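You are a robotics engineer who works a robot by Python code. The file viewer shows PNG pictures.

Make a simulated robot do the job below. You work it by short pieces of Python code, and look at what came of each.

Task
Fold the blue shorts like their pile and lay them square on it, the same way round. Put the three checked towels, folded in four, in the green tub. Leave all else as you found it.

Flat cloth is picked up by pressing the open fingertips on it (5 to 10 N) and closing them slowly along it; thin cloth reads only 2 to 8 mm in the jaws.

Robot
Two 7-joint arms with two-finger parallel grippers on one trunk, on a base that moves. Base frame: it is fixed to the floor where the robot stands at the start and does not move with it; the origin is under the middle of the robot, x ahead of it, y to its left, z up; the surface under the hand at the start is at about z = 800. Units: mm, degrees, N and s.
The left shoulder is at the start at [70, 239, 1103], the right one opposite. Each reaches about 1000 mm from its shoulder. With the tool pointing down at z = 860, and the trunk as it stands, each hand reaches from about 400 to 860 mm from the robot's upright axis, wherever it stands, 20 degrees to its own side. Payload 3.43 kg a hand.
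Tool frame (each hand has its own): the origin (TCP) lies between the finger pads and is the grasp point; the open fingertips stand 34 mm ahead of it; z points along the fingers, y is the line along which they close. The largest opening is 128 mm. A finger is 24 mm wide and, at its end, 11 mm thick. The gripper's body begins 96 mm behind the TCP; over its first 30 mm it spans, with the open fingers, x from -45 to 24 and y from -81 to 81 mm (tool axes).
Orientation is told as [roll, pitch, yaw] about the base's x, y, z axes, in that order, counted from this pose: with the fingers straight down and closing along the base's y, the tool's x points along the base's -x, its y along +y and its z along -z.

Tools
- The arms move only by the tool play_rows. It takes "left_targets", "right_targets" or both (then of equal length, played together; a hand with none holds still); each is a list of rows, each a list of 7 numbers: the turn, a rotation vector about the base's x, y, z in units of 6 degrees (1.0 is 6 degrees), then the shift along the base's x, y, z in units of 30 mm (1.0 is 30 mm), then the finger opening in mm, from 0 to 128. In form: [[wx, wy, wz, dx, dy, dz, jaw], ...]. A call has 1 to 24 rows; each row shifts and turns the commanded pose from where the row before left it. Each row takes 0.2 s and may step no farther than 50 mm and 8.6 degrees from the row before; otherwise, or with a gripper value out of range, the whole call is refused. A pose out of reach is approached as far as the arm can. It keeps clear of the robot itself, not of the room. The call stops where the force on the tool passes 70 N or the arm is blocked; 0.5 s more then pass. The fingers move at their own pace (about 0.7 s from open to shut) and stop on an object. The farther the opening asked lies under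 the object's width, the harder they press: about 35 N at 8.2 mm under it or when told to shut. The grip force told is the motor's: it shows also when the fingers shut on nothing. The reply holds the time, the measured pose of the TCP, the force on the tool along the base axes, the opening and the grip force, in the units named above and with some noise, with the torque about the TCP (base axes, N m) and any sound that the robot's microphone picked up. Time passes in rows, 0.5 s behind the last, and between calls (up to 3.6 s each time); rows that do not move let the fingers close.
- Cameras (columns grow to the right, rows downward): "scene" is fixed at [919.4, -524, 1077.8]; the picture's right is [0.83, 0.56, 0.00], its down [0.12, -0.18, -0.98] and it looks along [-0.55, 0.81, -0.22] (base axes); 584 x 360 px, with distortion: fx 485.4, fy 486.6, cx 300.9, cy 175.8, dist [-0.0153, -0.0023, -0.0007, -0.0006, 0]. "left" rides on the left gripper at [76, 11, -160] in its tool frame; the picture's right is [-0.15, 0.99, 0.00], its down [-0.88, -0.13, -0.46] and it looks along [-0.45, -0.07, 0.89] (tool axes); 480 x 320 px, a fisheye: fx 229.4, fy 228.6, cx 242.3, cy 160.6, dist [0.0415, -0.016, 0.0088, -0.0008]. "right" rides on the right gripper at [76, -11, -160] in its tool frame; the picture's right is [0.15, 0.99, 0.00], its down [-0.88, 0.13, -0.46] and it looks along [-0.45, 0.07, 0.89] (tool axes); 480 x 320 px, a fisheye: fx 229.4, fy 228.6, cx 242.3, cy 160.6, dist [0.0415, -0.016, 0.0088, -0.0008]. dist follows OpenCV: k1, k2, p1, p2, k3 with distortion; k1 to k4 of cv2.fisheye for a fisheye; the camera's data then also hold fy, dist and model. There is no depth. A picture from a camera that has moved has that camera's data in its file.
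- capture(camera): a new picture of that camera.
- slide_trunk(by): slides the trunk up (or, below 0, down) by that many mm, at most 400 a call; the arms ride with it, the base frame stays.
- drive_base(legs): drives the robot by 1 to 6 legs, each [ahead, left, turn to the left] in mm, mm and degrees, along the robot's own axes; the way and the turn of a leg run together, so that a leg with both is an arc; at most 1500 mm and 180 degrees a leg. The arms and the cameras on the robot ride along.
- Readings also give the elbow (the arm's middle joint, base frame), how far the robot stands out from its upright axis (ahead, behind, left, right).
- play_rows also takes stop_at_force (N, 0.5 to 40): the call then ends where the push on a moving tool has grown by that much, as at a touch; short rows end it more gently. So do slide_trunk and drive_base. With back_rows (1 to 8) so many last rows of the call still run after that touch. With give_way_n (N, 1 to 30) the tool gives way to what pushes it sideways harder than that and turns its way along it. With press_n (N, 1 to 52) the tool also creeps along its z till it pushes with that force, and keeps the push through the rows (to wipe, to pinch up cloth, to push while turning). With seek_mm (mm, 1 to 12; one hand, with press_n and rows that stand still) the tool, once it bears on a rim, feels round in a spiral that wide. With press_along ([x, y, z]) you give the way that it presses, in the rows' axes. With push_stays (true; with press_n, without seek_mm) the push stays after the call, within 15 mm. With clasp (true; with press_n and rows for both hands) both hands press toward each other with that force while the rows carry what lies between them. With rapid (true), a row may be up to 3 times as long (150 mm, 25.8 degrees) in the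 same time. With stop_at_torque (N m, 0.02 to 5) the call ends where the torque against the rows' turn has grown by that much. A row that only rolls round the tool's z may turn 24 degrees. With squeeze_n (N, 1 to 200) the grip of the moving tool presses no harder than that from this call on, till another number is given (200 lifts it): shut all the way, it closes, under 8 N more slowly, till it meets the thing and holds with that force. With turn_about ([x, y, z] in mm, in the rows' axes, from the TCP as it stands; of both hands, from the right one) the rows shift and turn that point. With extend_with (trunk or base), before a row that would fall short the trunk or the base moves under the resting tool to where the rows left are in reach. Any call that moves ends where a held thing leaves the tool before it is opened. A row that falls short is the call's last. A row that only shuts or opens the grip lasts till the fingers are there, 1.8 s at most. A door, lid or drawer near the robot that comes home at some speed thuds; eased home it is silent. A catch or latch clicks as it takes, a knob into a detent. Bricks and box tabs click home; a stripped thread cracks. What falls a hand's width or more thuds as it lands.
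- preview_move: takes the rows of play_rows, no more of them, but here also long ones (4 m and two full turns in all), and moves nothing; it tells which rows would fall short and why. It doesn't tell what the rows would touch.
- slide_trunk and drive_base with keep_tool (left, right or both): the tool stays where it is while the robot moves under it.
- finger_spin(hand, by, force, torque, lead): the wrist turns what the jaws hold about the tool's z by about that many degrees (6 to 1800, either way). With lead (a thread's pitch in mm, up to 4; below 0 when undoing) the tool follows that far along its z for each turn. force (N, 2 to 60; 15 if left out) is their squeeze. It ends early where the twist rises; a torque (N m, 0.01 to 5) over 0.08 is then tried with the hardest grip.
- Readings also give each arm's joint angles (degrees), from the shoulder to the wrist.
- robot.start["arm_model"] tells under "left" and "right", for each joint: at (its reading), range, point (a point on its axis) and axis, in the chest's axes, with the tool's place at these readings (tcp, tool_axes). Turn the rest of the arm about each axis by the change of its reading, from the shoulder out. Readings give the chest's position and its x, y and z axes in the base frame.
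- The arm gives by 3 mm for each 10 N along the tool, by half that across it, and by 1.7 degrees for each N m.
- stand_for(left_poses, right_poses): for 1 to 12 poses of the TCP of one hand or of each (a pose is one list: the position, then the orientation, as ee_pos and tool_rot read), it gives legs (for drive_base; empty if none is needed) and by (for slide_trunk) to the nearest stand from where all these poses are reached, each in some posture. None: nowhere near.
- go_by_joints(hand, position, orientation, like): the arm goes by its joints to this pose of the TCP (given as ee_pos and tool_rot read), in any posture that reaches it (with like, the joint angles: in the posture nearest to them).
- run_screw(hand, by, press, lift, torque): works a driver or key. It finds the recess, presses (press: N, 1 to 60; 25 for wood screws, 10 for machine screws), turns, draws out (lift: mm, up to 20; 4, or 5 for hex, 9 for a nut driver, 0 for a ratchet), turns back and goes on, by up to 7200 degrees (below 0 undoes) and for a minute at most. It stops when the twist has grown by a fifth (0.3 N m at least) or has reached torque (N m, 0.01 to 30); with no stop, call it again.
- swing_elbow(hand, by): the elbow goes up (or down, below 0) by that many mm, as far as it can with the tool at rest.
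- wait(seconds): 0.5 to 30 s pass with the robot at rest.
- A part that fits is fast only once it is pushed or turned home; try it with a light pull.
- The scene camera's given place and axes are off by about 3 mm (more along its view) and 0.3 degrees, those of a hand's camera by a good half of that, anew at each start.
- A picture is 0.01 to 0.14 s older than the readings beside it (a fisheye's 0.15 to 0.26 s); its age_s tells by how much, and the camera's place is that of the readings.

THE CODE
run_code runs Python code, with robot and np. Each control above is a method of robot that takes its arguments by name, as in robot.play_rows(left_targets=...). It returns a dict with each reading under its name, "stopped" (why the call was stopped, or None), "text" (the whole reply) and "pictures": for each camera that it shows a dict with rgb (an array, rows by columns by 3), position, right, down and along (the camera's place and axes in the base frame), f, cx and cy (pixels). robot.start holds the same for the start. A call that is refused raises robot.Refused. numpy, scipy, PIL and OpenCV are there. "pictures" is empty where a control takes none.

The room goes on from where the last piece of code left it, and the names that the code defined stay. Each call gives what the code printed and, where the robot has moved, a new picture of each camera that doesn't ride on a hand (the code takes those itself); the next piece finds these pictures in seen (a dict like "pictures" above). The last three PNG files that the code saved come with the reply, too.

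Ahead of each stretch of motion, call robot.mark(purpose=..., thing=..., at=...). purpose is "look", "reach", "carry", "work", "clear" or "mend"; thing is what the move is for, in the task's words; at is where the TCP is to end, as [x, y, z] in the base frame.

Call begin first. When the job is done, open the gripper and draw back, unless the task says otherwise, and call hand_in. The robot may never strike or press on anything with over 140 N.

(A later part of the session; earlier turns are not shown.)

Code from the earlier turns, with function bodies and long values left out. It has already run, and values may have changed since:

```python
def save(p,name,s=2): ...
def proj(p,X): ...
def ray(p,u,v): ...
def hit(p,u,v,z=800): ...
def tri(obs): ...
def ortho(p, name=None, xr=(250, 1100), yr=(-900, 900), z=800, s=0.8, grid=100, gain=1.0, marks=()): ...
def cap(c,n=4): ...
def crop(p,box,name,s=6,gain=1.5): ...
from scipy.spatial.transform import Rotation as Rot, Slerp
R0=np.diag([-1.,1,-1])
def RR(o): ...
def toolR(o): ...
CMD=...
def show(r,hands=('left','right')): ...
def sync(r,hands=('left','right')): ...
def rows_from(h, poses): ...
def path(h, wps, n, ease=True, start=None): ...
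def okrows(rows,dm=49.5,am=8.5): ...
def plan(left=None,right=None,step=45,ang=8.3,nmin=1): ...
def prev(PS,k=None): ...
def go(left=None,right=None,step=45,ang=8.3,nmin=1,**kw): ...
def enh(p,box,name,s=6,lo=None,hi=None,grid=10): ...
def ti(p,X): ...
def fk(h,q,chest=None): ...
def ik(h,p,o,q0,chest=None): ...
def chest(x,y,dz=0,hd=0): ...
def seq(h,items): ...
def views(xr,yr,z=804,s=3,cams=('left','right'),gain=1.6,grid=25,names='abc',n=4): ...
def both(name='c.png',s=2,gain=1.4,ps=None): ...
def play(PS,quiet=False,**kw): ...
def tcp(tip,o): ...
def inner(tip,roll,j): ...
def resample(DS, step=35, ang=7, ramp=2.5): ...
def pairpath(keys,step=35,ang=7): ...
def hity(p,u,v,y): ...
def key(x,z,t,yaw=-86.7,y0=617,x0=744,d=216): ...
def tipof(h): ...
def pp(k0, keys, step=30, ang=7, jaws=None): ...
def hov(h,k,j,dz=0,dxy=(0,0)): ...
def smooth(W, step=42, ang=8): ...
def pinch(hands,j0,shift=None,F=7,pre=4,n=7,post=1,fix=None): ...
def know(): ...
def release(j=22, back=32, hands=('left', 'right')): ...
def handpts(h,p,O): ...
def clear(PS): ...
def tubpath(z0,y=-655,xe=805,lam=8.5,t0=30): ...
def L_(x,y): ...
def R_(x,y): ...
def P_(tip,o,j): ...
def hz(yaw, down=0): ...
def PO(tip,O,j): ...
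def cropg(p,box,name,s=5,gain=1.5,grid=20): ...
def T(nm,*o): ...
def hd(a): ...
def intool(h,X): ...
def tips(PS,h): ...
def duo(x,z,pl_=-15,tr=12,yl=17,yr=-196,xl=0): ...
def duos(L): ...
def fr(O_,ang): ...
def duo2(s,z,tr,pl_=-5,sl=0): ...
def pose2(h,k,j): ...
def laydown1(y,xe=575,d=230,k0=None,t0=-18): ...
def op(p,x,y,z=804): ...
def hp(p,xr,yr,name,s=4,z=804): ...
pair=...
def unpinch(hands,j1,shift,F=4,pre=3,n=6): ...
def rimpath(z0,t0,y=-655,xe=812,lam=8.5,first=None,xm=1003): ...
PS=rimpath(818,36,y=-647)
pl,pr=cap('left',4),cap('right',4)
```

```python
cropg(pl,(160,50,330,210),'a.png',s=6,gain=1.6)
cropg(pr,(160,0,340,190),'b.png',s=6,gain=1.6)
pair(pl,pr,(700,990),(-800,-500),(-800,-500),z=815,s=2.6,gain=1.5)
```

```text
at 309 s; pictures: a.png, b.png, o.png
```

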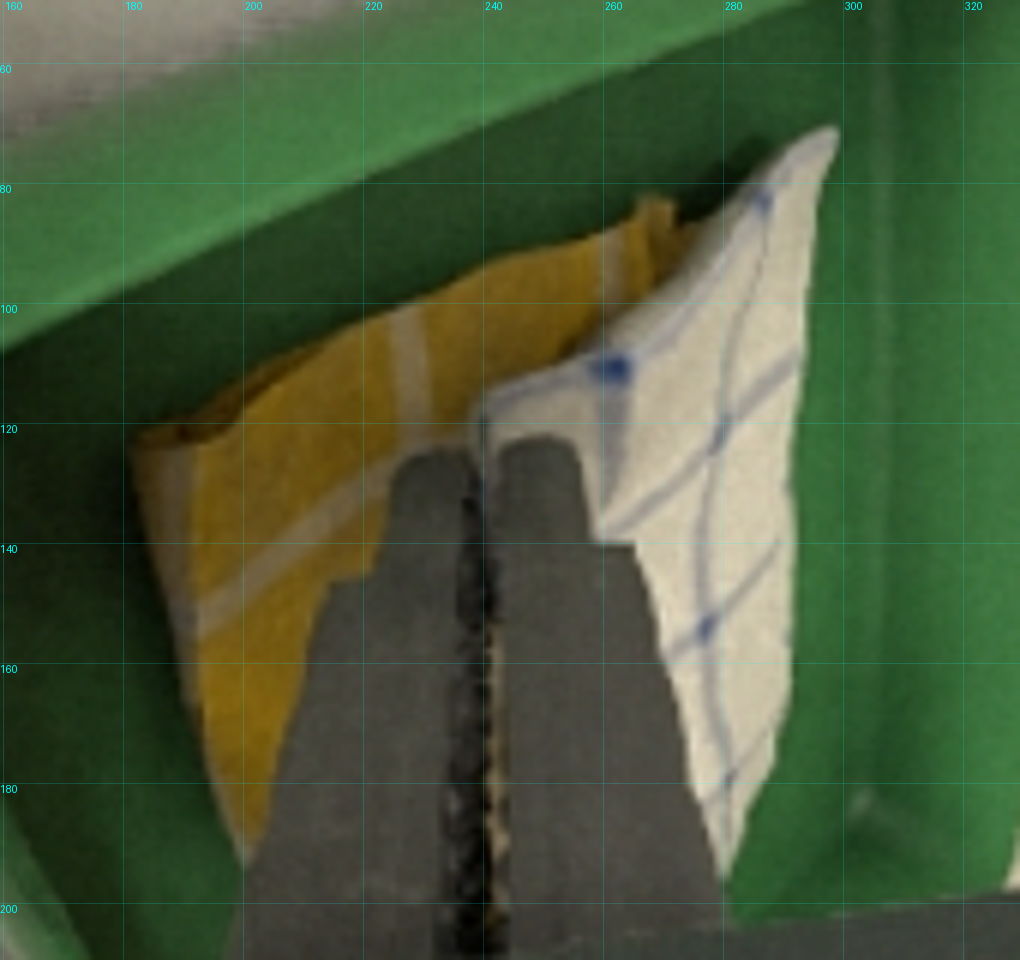

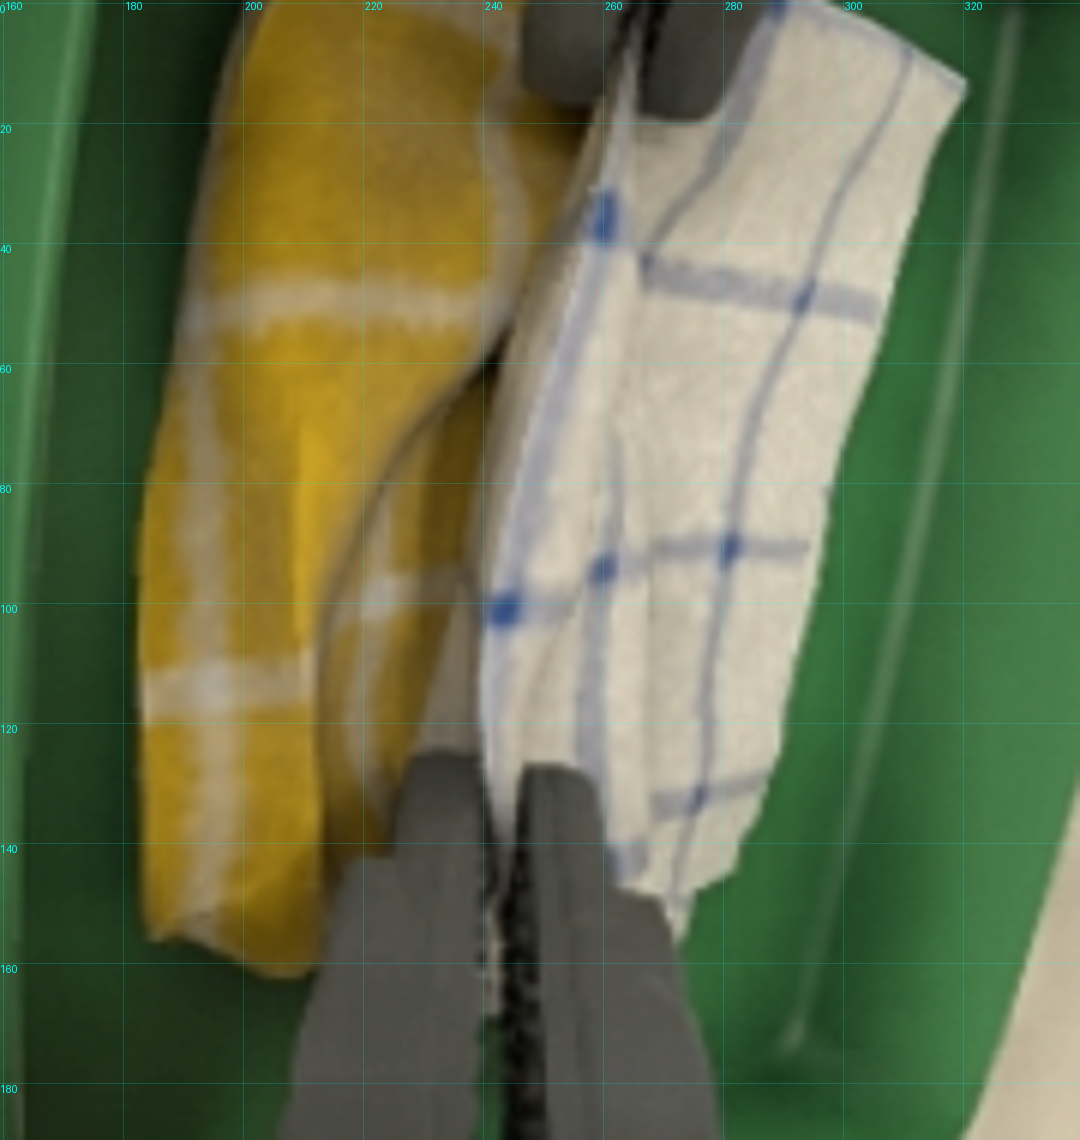

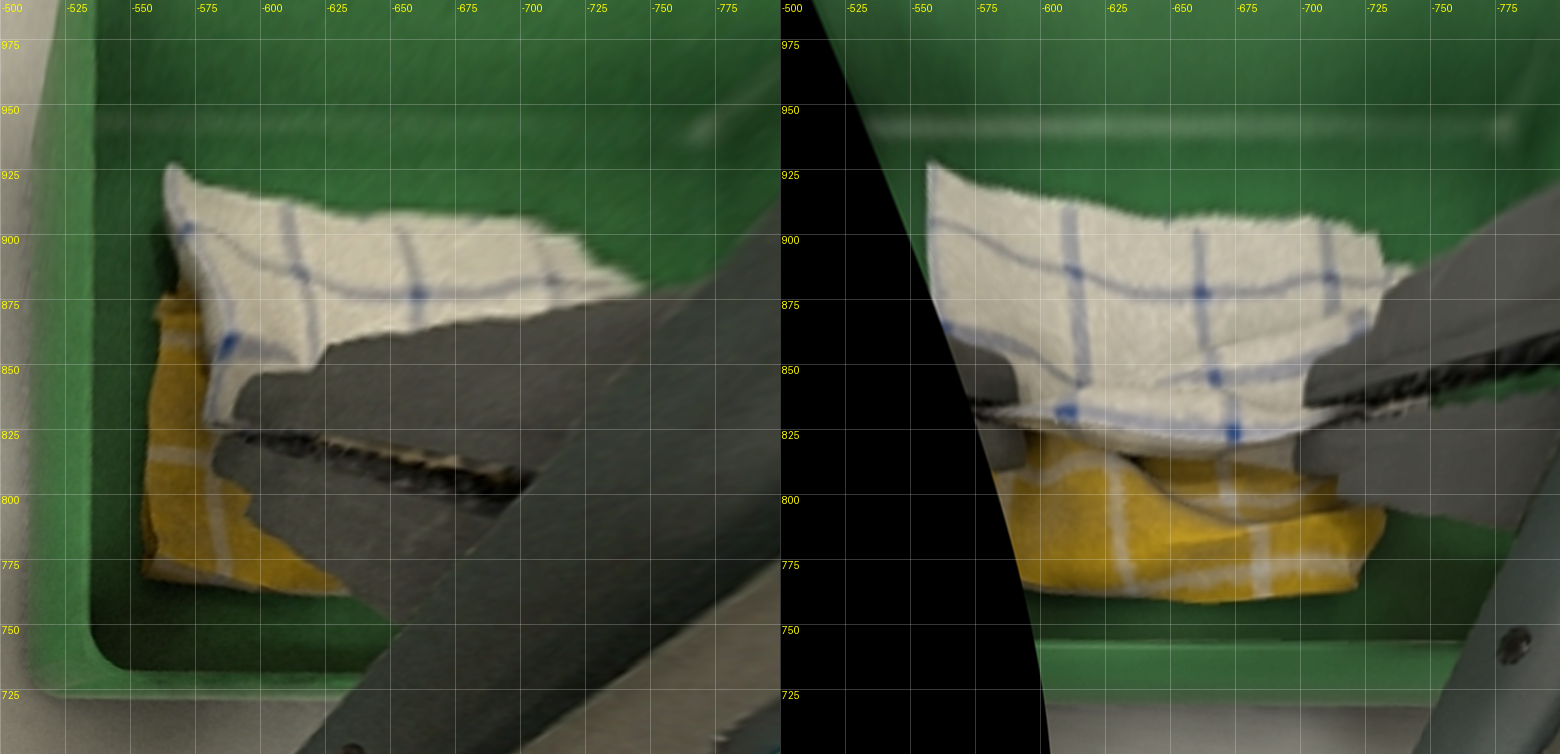

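```python
robot.mark(purpose='clear',thing='white checked towel',at=[745,-650,945])
W=release(j=22,back=24)
W={'left':[W['left'][0],P_([778,-585,862],[41,-10,-99],28),P_([768,-572,920],[28,-8,-95],28)],
   'right':[W['right'][0],P_([778,-707,862],[41,2,-88],28),P_([760,-722,922],[28,4,-86],28)]}
PS=smooth(W,step=14)
print(len(PS['left']),clear(PS),prev(PS)['text'][:100]);print(tips(PS,'left').round())
r=play(PS)
pl,pr=cap('left',4),cap('right',4)
both('c.png',2,1.3,(pl,pr))
pair(pl,pr,(700,990),(-800,-500),(-800,-500),z=825,s=2.6,gain=1.5)
```

```text
hand clearance [20, 20, 21, 21, 23, 28, 33, 39, 44, 49, 51]
every row is in reach
11 None every row is in reach
[[ 817. -588.  837.]
 [ 812. -588.  844.]
 [ 800. -587.  849.]
 [ 788. -586.  854.]
 [ 778. -585.  861.]
 [ 775. -583.  872.]
 [ 773. -580.  883.]
 [ 771. -578.  895.]
 [ 769. -575.  906.]
 [ 768. -573.  916.]
 [ 768. -572.  920.]]
t 311.5 stopped: None
  left [752.0, -566.9, 948.8] [28.1, -8.2, -95.2] F [0.0, 1.1, -0.7] gap 26.6 grip 0.1 q [108.9, 15.9, -108.9, 93.6, 81.2, -59.8, -10.7]
  right [743.5, -725.6, 951.5] [27.8, 4.3, -86.0] F [0.4, 0.0, -0.8] gap 27.8 grip 0.0 q [104.5, 39.3, -101.3, 104.6, -103.5, 68.8, -23.4]
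at 312 s; pictures: scene, c.png, o.png
```

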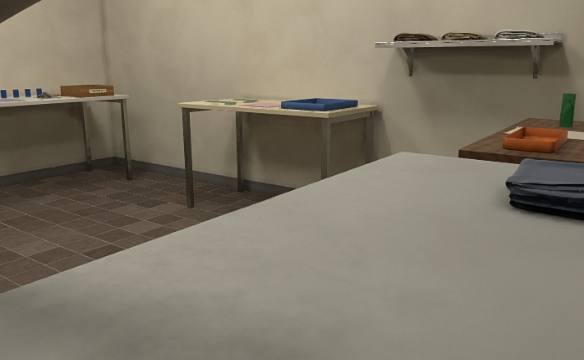

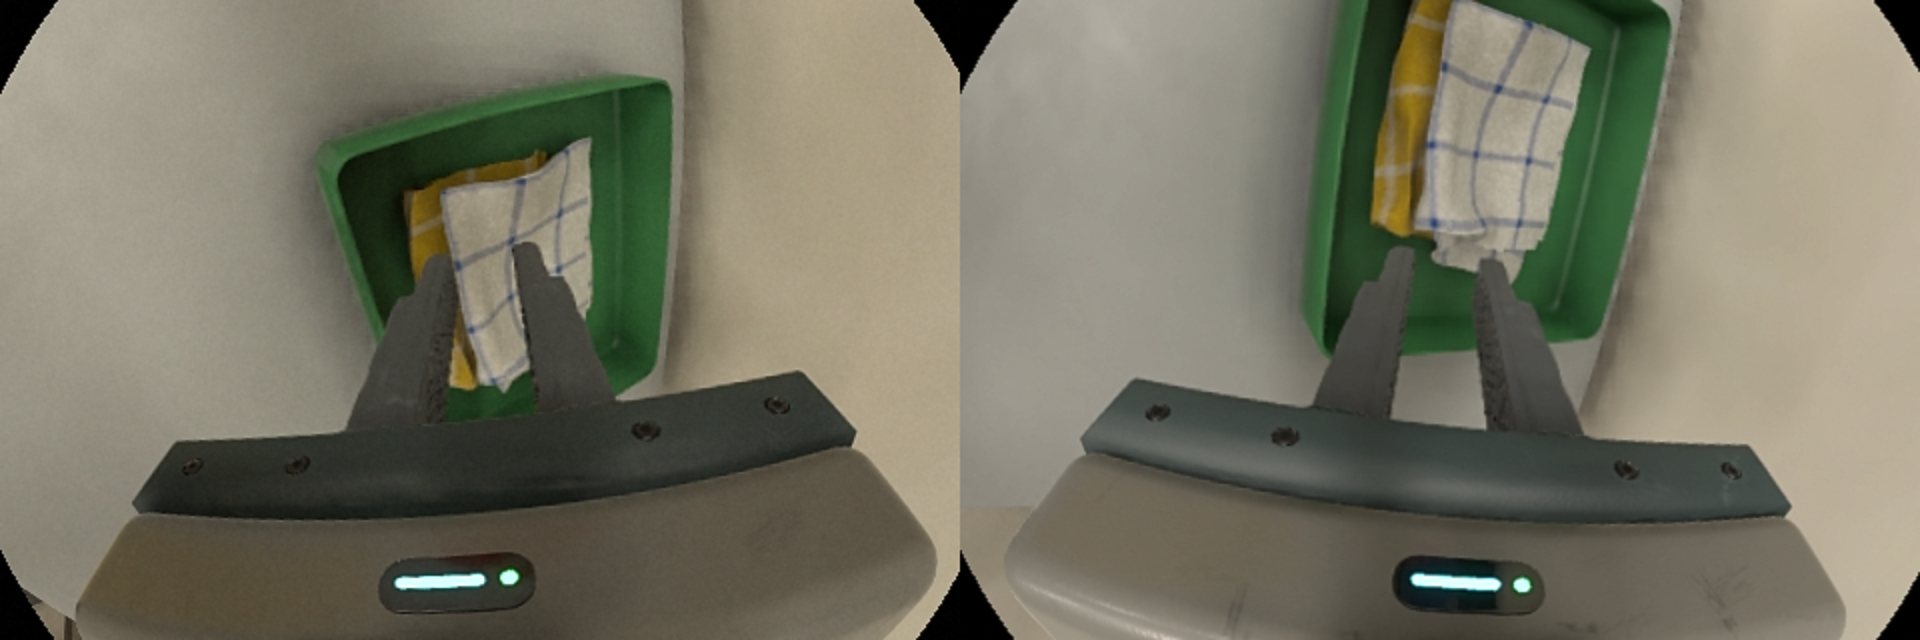

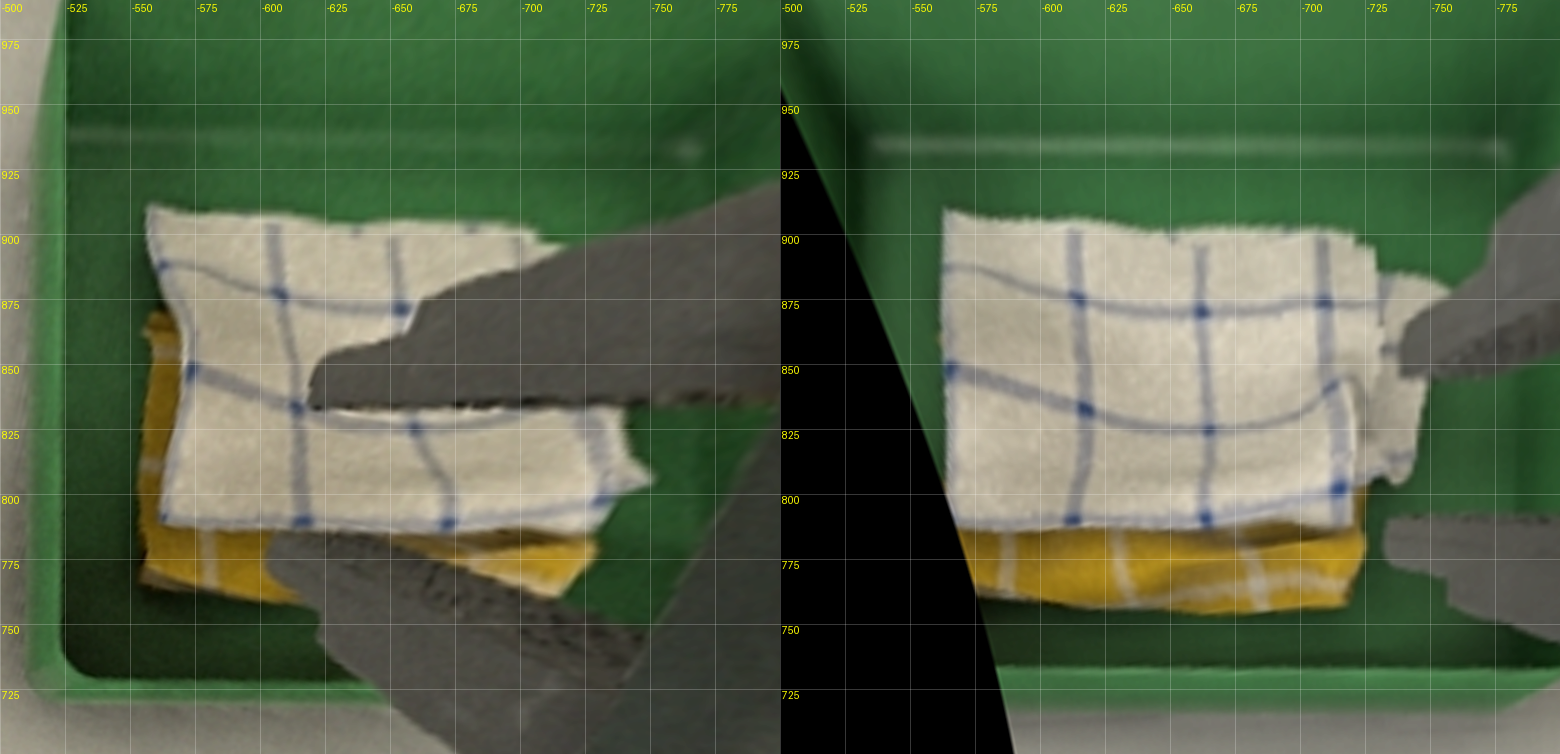

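```python
robot.mark(purpose='reach',thing='red checked towel',at=[726,-215,949])
r=robot.drive_base(legs=[[-25,352,0]]);sync(r);show(r)
print({k:v for k,v in r.items() if 'base' in k})
pl,pr=cap('left',5),cap('right',5)
both('c.png',2,1.3,(pl,pr))
pair(pl,pr,(700,1000),(-440,-190),(-440,-190),z=815,s=3,gain=1.5)
```

```text
t 314.2 stopped: None
  left [725.6, -217.1, 949.2] [28.1, -8.2, -95.4] F [0.0, 1.2, -0.1] gap 26.6 grip 0.0 q [109.0, 16.0, -108.8, 93.6, 81.3, -59.9, -10.8]
  right [716.6, -376.3, 951.7] [27.9, 4.2, -86.2] F [0.1, 0.6, -0.5] gap 27.8 grip 0.0 q [104.5, 39.3, -101.3, 104.6, -103.5, 68.8, -23.4]
{}
at 314 s; pictures: scene, c.png, o.png
```

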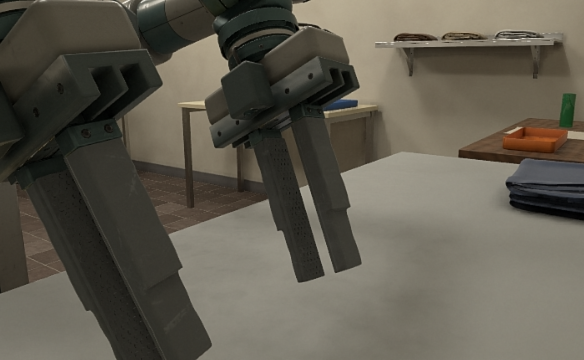

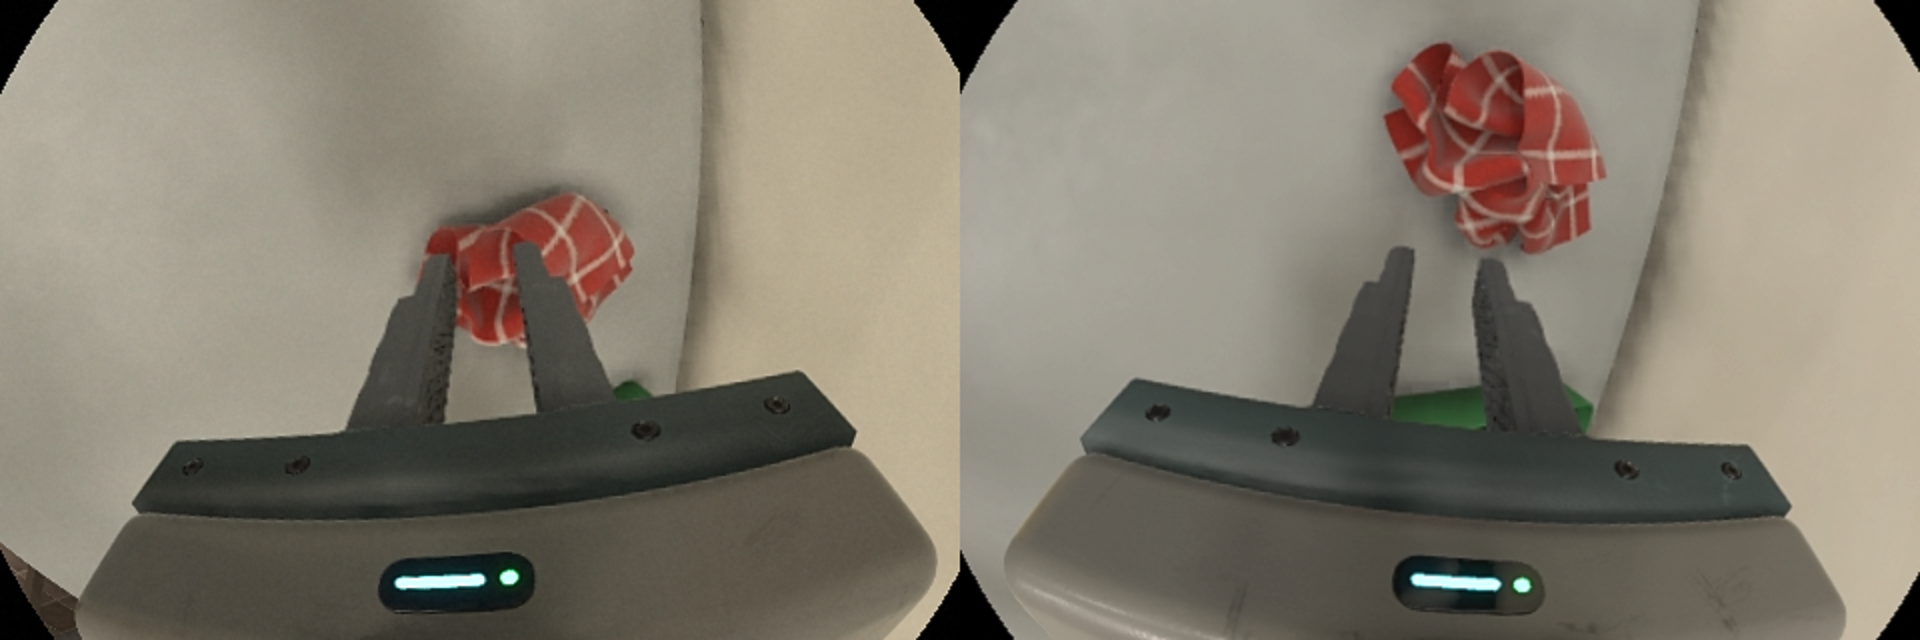

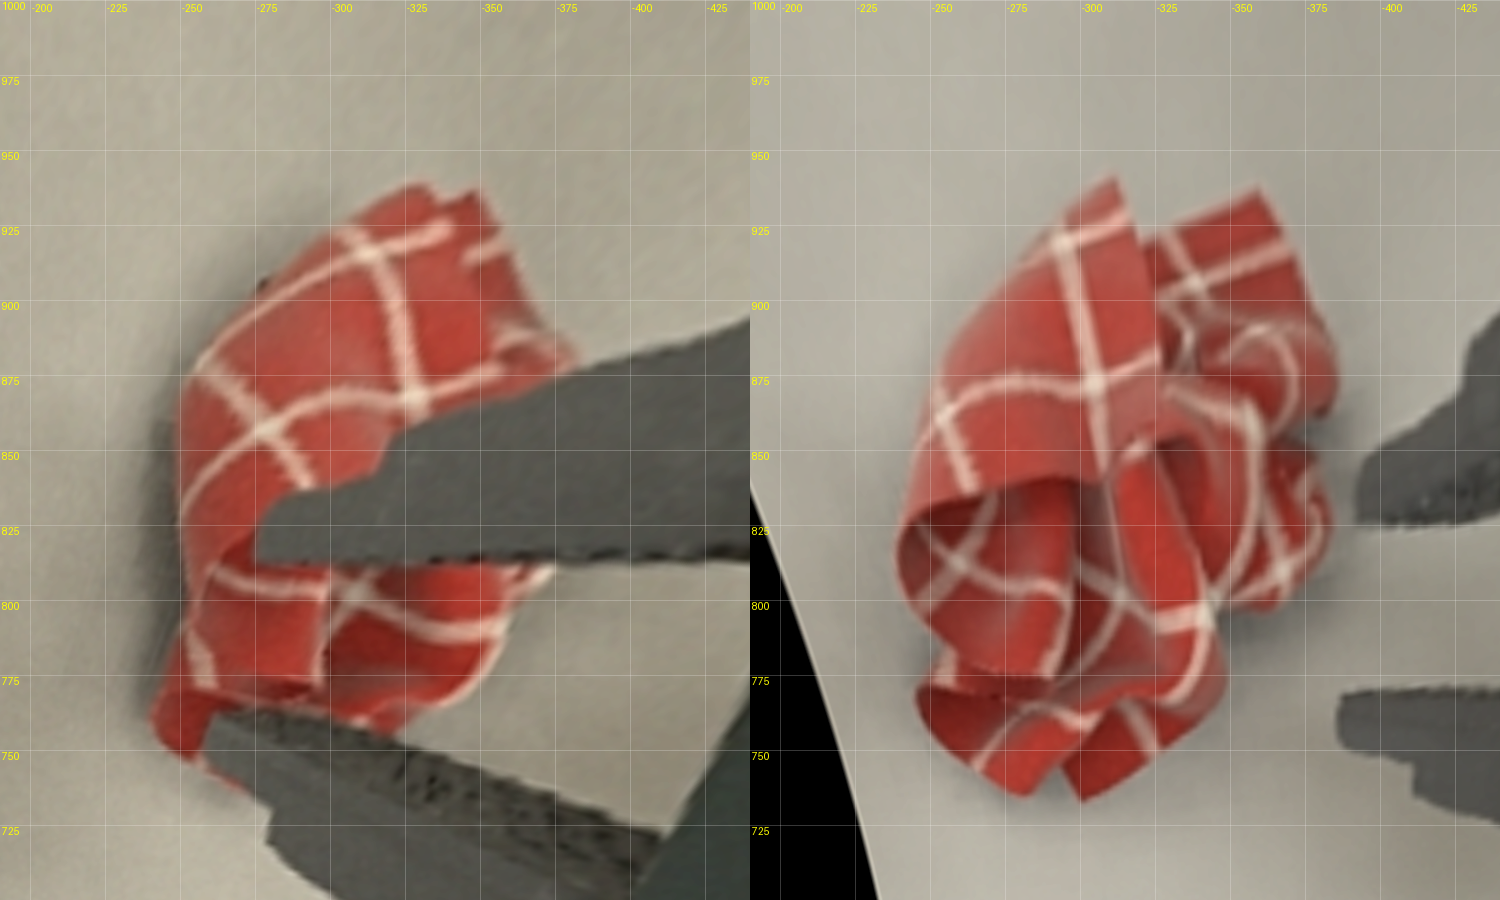

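```python
pl,pr=cap('left',10),cap('right',10)
cropg(pr,(200,10,335,140),'b.png',s=9,gain=1.4,grid=10)
cropg(pl,(200,85,330,185),'a.png',s=9,gain=1.4,grid=10)
print(pl['position'],pr['position'])
PL0,PR0=pl,pr
```

```text
[ 669.3 -115.6 1082.9] [ 628.3 -315.7 1093.3]
at 314 s; pictures: b.png, a.png
```

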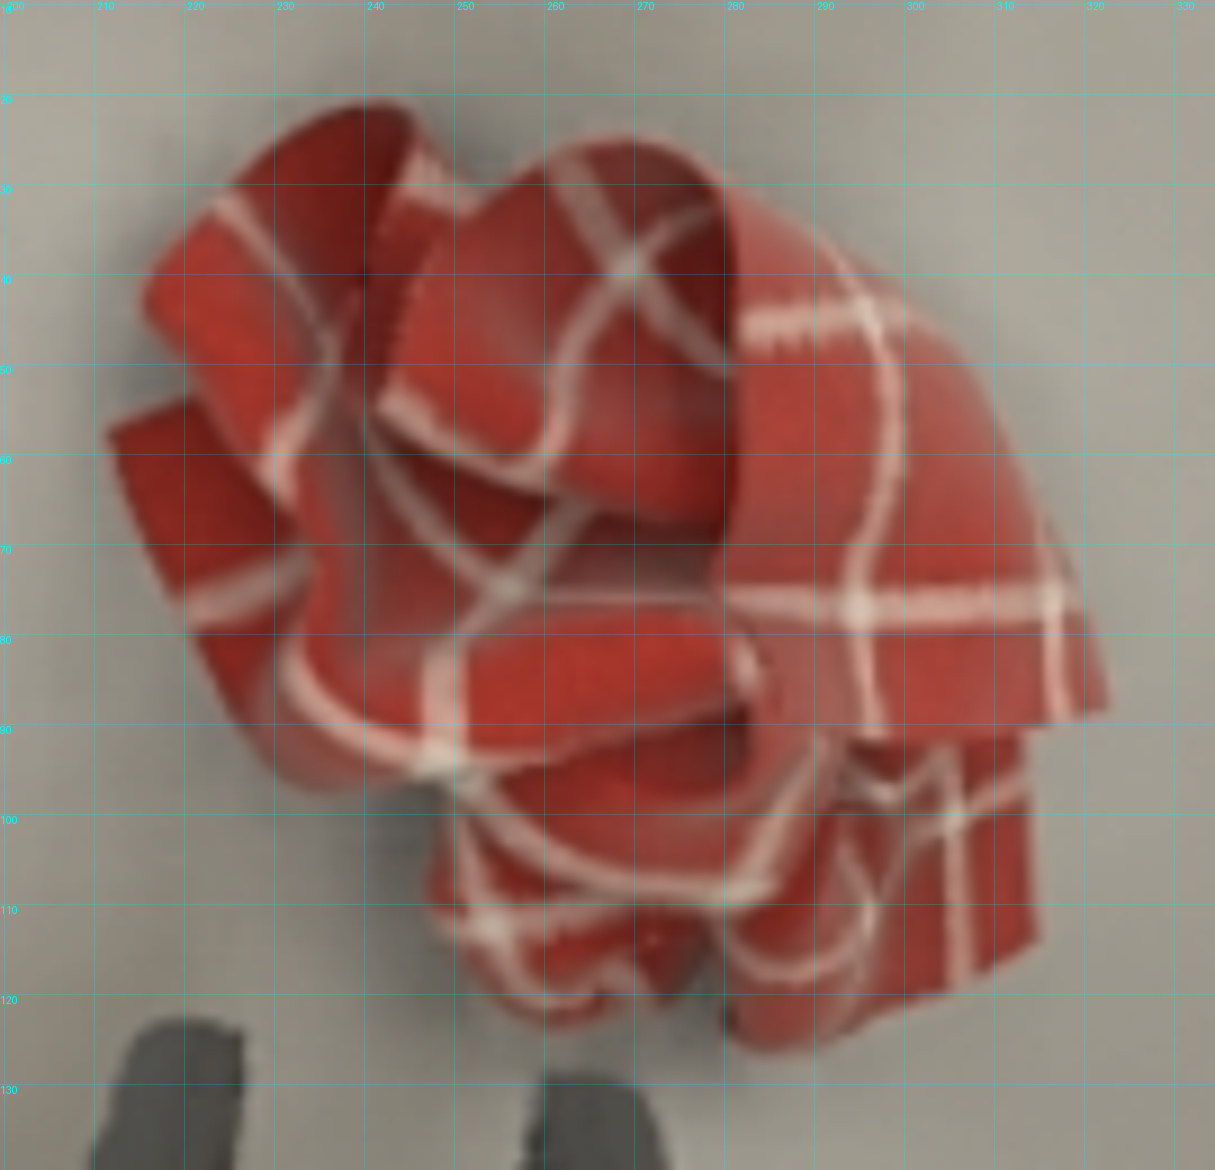

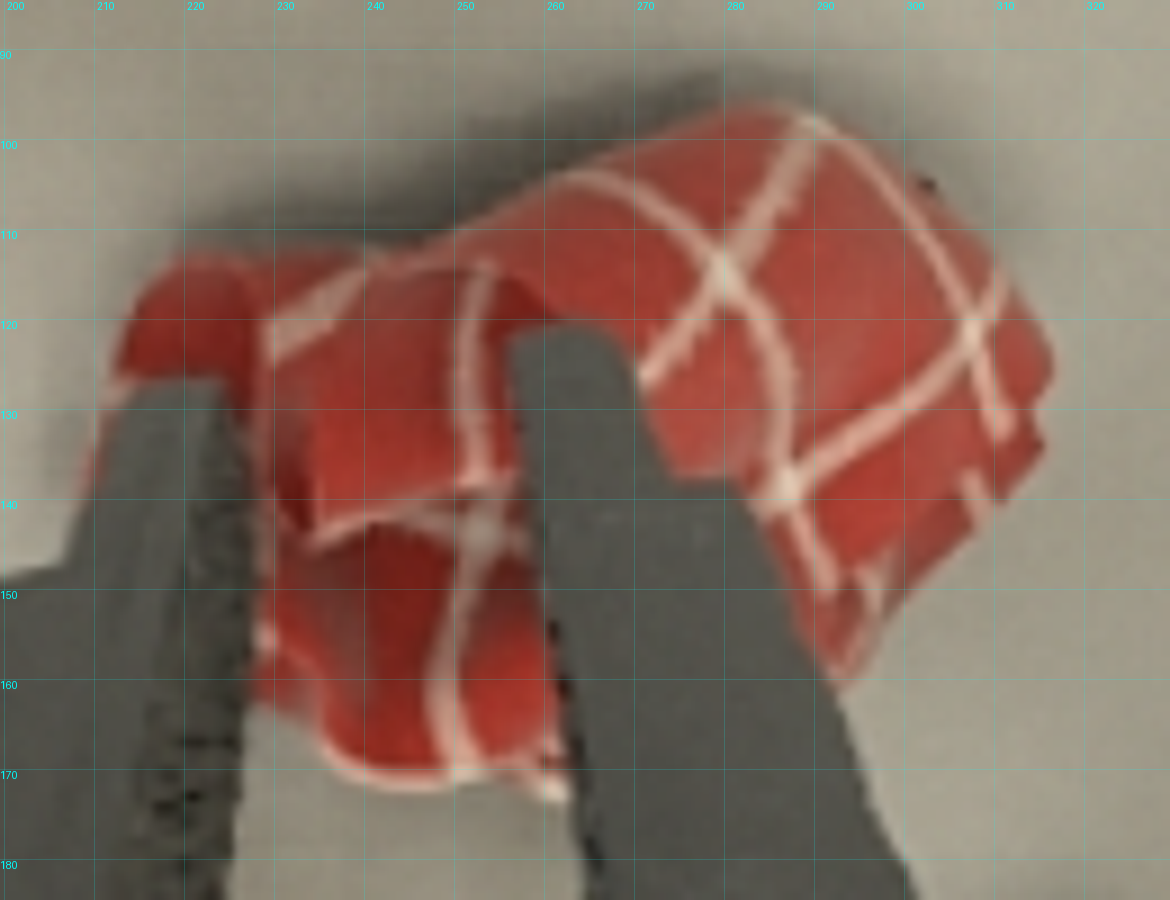

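```python
A=T('A',(pl,316.3,125),(pr,322.3,88))
XA=T('XA',(pl,307,121),(pr,316,76.5))
X2=T('X2',(pl,286.5,138.5),(pr,294.5,77))
X3=T('X3',(pl,279.5,114.5),(pr,295.3,43.5))
E1=T('E1',(pl,310.7,132.5),(pr,317,89))
E2=T('E2',(pl,291.5,150),(pr,296.5,91))
E3=T('E3',(pl,310.3,114),(pr,319,76.5))
B=T('B',(pl,315,134),(pr,314.7,113.5))
B2=T('B2',(pl,308.5,142.5),(pr,306.3,118))
X4=T('X4',(pl,252.5,144),(pr,255.5,74.5))
X5=T('X5',(pl,250,170),(pr,248,93.5))
print('C',hit(pr,211.2,57.5,802),hit(pr,219.5,77,802))
print(np.linalg.norm(XA-X2),np.linalg.norm(X2-X3),np.linalg.norm(XA-E1),np.linalg.norm(X2-E2),np.linalg.norm(A-E1),np.linalg.norm(B-B2))
```

```text
A [ 917. -312.  836.] [0.1 0.1]
XA [ 896. -296.  836.] [0.4 0.4]
X2 [ 847. -306.  843.] [0.4 0.4]
X3 [ 836. -260.  844.] [0.1 0.1]
E1 [ 897. -315.  843.] [0.1 0.1]
E2 [ 849. -324.  850.] [0.2 0.2]
E3 [ 915. -294.  824.] [0.6 0.6]
B [ 951. -360.  800.] [1. 1.]
B2 [ 931. -371.  802.] [0.4 0.4]
X4 [ 804. -313.  809.] [0.1 0.1]
X5 [ 782. -339.  833.] [1.1 1.1]
C [ 737.33591945 -299.97593881  802.        ] [ 753.29088481 -324.29522001  802.        ]
50.56677739557767 47.02447648741166 20.341613445374616 20.440757298439845 21.537625505215736 23.114523167950484
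at 314 s; pictures: none, as the robot has not moved
```

```python
robot.mark(purpose='reach',thing='red checked towel',at=[902,-323,851])
r=robot.drive_base(legs=[[100,0,0]]);sync(r);show(r)
print(r['text'][-700:])
def unit(v): v=np.array(v,float);return v/np.linalg.norm(v)
def ori(z,y):
    z=unit(z);y=np.array(y,float);y=unit(y-z*(y@z));return Rot.from_matrix(np.stack([np.cross(y,z),y,z],1)@R0.T)
zA=unit([0,0.8,-0.6]);OA=ori(zA,[0.28,0.57,0.77]);print(OA.as_euler('xyz',degrees=True))
tA=np.array([902,-296,832.])
W={'right':[PO([865,-385,915],Slerp([0,1],Rot.concatenate([CMD['right']['o'],OA]))(0.5),30),PO(tA-zA*70+[0,0,6],OA,30),PO(tA-zA*42,OA,30)],
   'left':[PO([790,-100,985],Slerp([0,1],Rot.concatenate([CMD['left']['o'],hz(-70,20)]))(0.45),28),PO([680,70,1065],Slerp([0,1],Rot.concatenate([CMD['left']['o'],hz(-70,20)]))(0.9),28),PO([655,100,1080],hz(-70,20),28)]}
print(np.degrees((hz(-70,20)*CMD['left']['o'].inv()).magnitude()))
PS=smooth(W,step=40)
print(len(PS['left']),clear(PS),prev(PS)['text'][:600])
```

```text
t 316.2 stopped: None
  left [825.3, -217.4, 949.8] [28.1, -8.2, -95.4] F [-0.1, 1.0, -0.1] gap 26.6 grip 0.1 q [109.0, 16.0, -108.8, 93.6, 81.3, -59.9, -10.8]
  right [816.3, -376.5, 952.1] [27.9, 4.3, -86.2] F [0.1, 0.2, -0.8] gap 27.8 grip 0.0 q [104.5, 39.3, -101.3, 104.7, -103.5, 68.8, -23.4]
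.1]
left_finger_gap: 26.6
left_grip_force: 0.1
left_joint angles: [109.0, 16.0, -108.8, 93.6, 81.3, -59.9, -10.8]
left_elbow: [583.0, 128.0, 1230.0]
right_ee_pos: [816.3, -376.5, 952.1]
right_tool_rot: [27.9, 4.3, -86.2]
right_contact_force: [0.1, 0.2, -0.8]
right_moment: [-0.06, -0.07, -0.02]
right_finger_gap: 27.8
right_grip_force: 0.0
right_joint angles: [104.5, 39.3, -101.3, 104.7, -103.5, 68.8, -23.4]
right_elbow: [526.0, -686.0, 1185.0]
trunk travel left (down, up): [-583.0, 357.0]
robot x, y, heading: [112.9, -202.3, 0.2]
stands out: [750.0, 300.0, 400.0, 560.0]
chest position: [117.4, -201.4, 1102.5]
chest axes: [[1.0, 0.0017, -0.0043], [-0.0017, 1.0, 0.0008], [0.0043, -0.0008, 1.0]]
[51.99671387 12.96941366 -9.94655493]
146.62776713889693
hand clearance [63, 85, 116, 152, 180, 209, 241, 262, 282, 305, 331, 357, 386, 414, 442, 468, 492, 512, 524, 530]
left hand would fall short: row 16, 17, 18, 19, 20 (row 16: joint 7 at its end (1 is at the shoulder); short by 6.0 mm and 2.0 degrees; another posture of the arm reaches the last pose; with extend_with the robot looks for a place from which the rows are in reach)
20 None left hand would fall short: row 16, 17, 18, 19, 20 (row 16: joint 7 at its end (1 is at the shoulder); short by 6.0 mm and 2.0 degrees; another posture of the arm reaches the last pose; with extend_with the robot looks for a place from which the rows are in reach)
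at 316 s; pictures: scene
```

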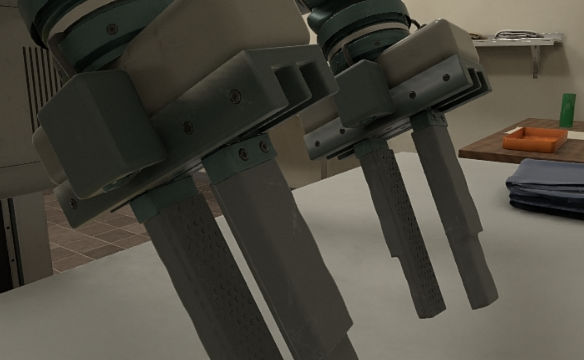

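```python
def hzl(heading,down): return Rot.from_euler('z',heading+90,degrees=True)*Rot.from_euler('x',-(90-down),degrees=True)*RR([0,0,-90])
OL=hzl(-70,25);SL=Slerp([0,1],Rot.concatenate([CMD['left']['o'],OL]))
W={'right':[PO([868,-380,912],Slerp([0,1],Rot.concatenate([CMD['right']['o'],OA]))(0.5),30),PO(tA-zA*70+[0,0,6],OA,30),PO(tA-zA*44,OA,30)],
   'left':[PO([775,-85,1000],SL(0.5),28),PO([680,80,1095],SL(0.92),28),PO([660,105,1110],OL,28)]}
PS=smooth(W,step=40)
txt=prev(PS)['text']
print(len(PS['left']),clear(PS),txt[:600]);print(tips(PS,'right').round())
if 'every row' in txt:
    r=play(PS)
    pr=cap('right',6);pl=cap('left',3)
    cropg(pr,(160,50,330,200),'b.png',s=7,gain=1.4,grid=10)
    both('c.png',2,1.3,(pl,pr))
    for n,X in dict(A=A,XA=XA,E1=E1,E3=E3,E2=E2,B=B).items(): print(n,np.round(proj(pr,X)[:2],1),intool('right',X))
```

```text
every row is in reach
hand clearance [76, 125, 189, 239, 276, 314, 354, 393, 433, 471, 508, 535, 545]
13 None every row is in reach
[[ 835. -375.  922.]
 [ 842. -378.  921.]
 [ 849. -381.  919.]
 [ 856. -382.  917.]
 [ 863. -381.  914.]
 [ 870. -379.  911.]
 [ 879. -376.  908.]
 [ 887. -372.  904.]
 [ 895. -367.  899.]
 [ 901. -361.  892.]
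 [ 903. -354.  883.]
 [ 902. -342.  869.]
 [ 902. -331.  858.]]
t 320.1 stopped: None
  right [902.0, -358.7, 878.5] [51.9, 12.8, -9.8] F [3.5, 1.6, 0.0] gap 30.7 grip 0.0 q [78.3, 28.9, -74.7, 47.5, -52.3, 76.1, -153.4]
  left [649.9, 134.0, 1123.5] [0.0, -65.0, -70.0] F [-1.4, 0.6, 0.4] gap 26.6 grip 0.1 q [100.7, 81.5, -82.2, 108.8, 142.6, -58.1, -48.5]
A [238.1 141.4] [-15.8  -1.4  29.3]
XA [243.9 118.3] [ 6.6  1.5 41.7]
E1 [238.7 125.3] [ 4.4 -3.4 22.1]
E3 [239.3 132.5] [-13.3  -0.7  50.3]
E2 [230.9  79.1] [ 50.  -16.6  10.5]
B [189.1 183.7] [-65.1 -48.   12. ]
at 320 s; pictures: scene, b.png, c.png
```

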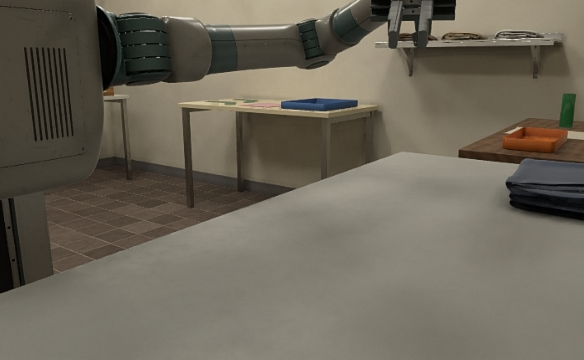

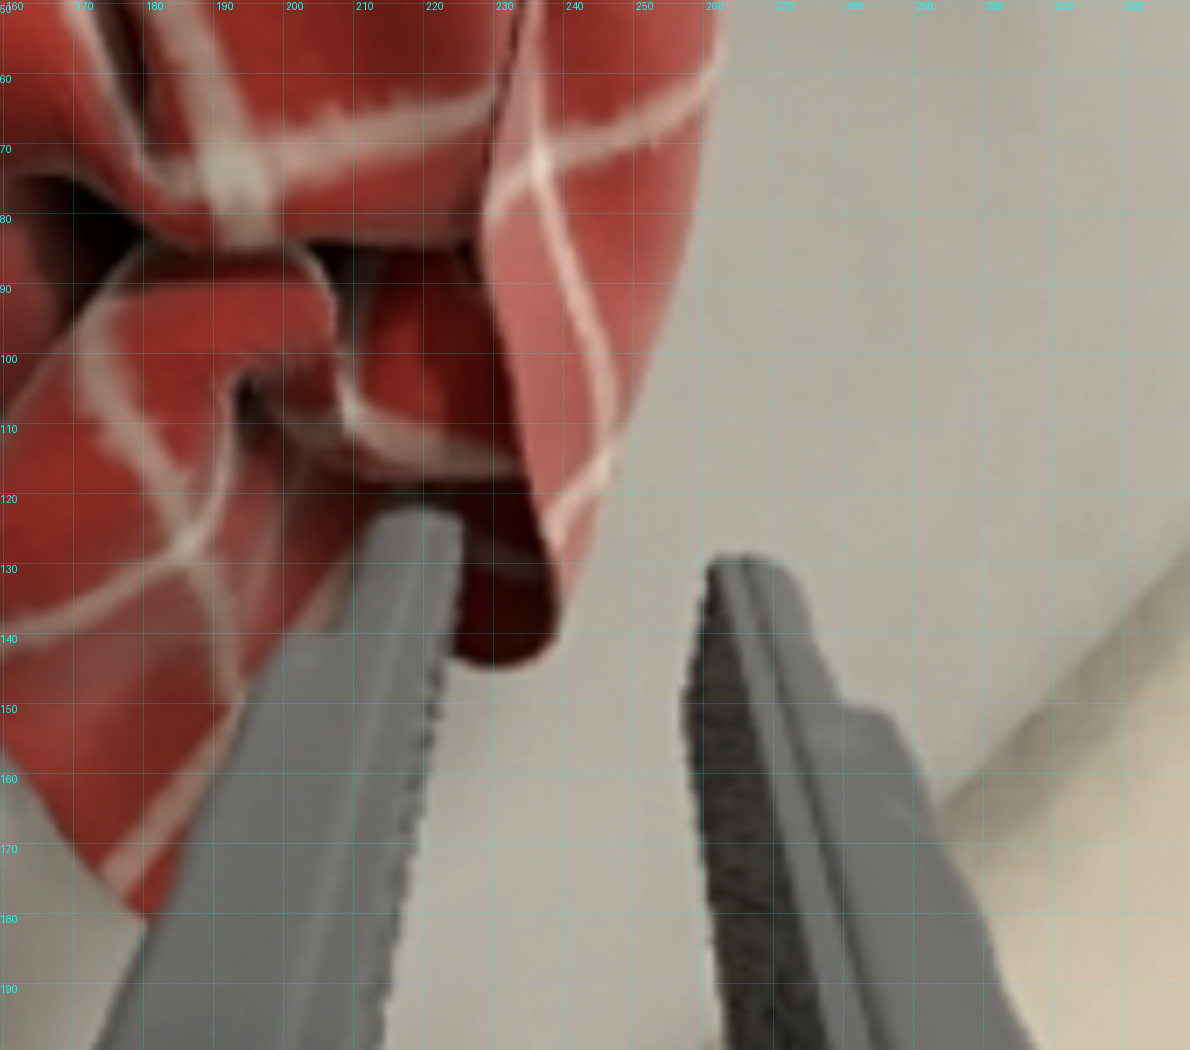

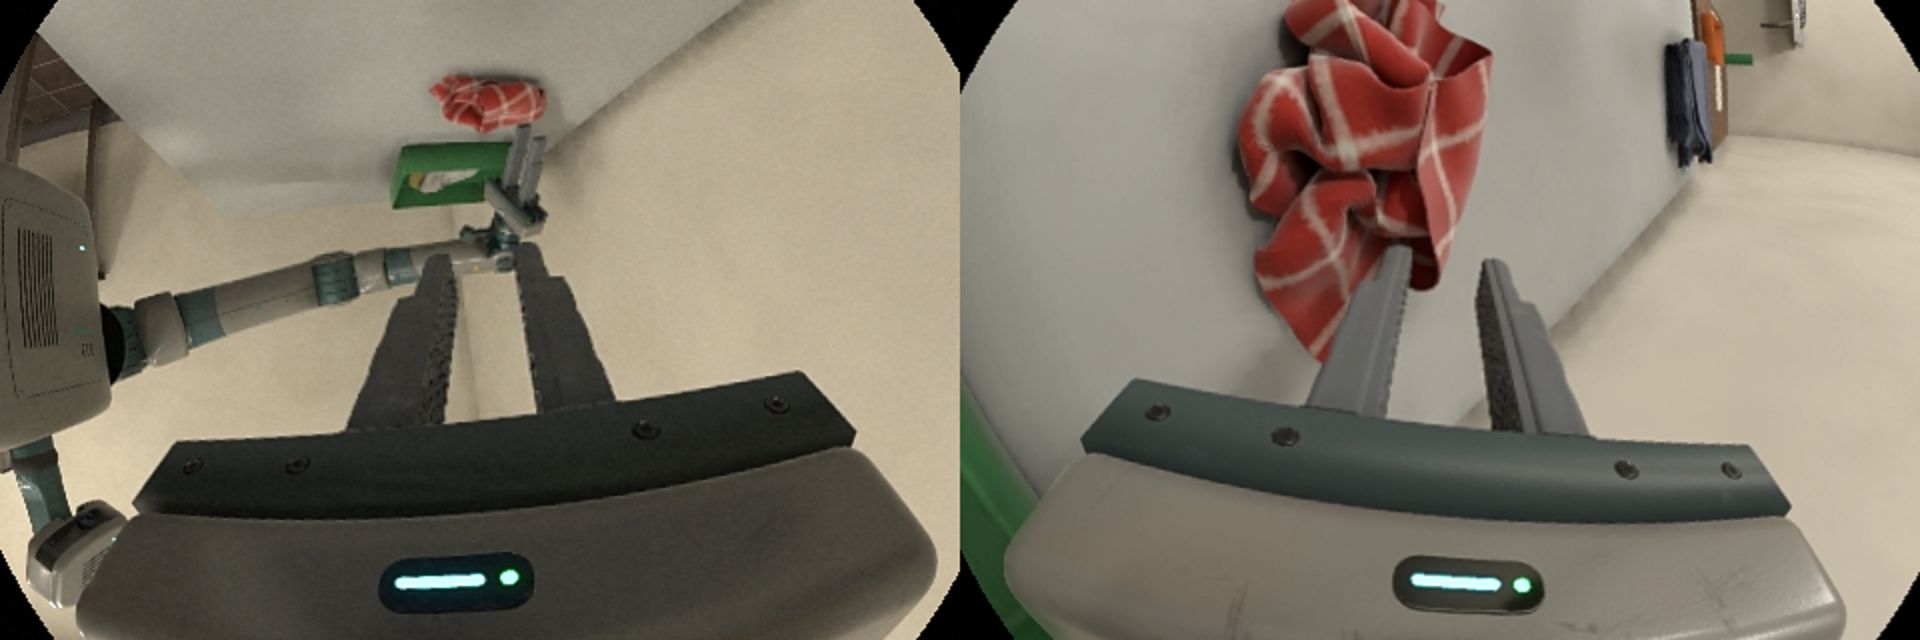

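```python
PR1=cap('right',8)
for n,(u,v) in dict(B=(314.9,113.7),B2=(306.5,118.3),B3=(313.5,96),X=(305.3,100.7),edge=(295,122.5)).items(): print(n,hit(PR0,u,v,801.5).round(1))
print(T('B2',(PR0,306.5,118.3),(PR1,175.5,175)))
print(T('XB',(PR0,305.3,100.7),(PR1,193,150)))
cropg(PR1,(135,70,245,195),'b.png',s=9,gain=1.7,grid=10)
ortho(PR1,'o.png',xr=(850,980),yr=(-420,-290),z=802,s=7,grid=10,gain=1.7)
```

```text
B [ 951.3 -360.7  801.5]
B2 [ 932.1 -371.2  801.5]
B3 [ 936.7 -328.9  801.5]
X [ 919.  -340.   801.5]
edge [ 906.4 -380.9  801.5]
B2 [ 935. -372.  798.] [0.8 0.8]
[ 934.53778843 -372.08143074  798.16962678]
XB [ 921. -341.  797.] [1.8 1.8]
[ 920.83950399 -340.91981495  797.36827384]
at 320 s; pictures: b.png, o.png
```

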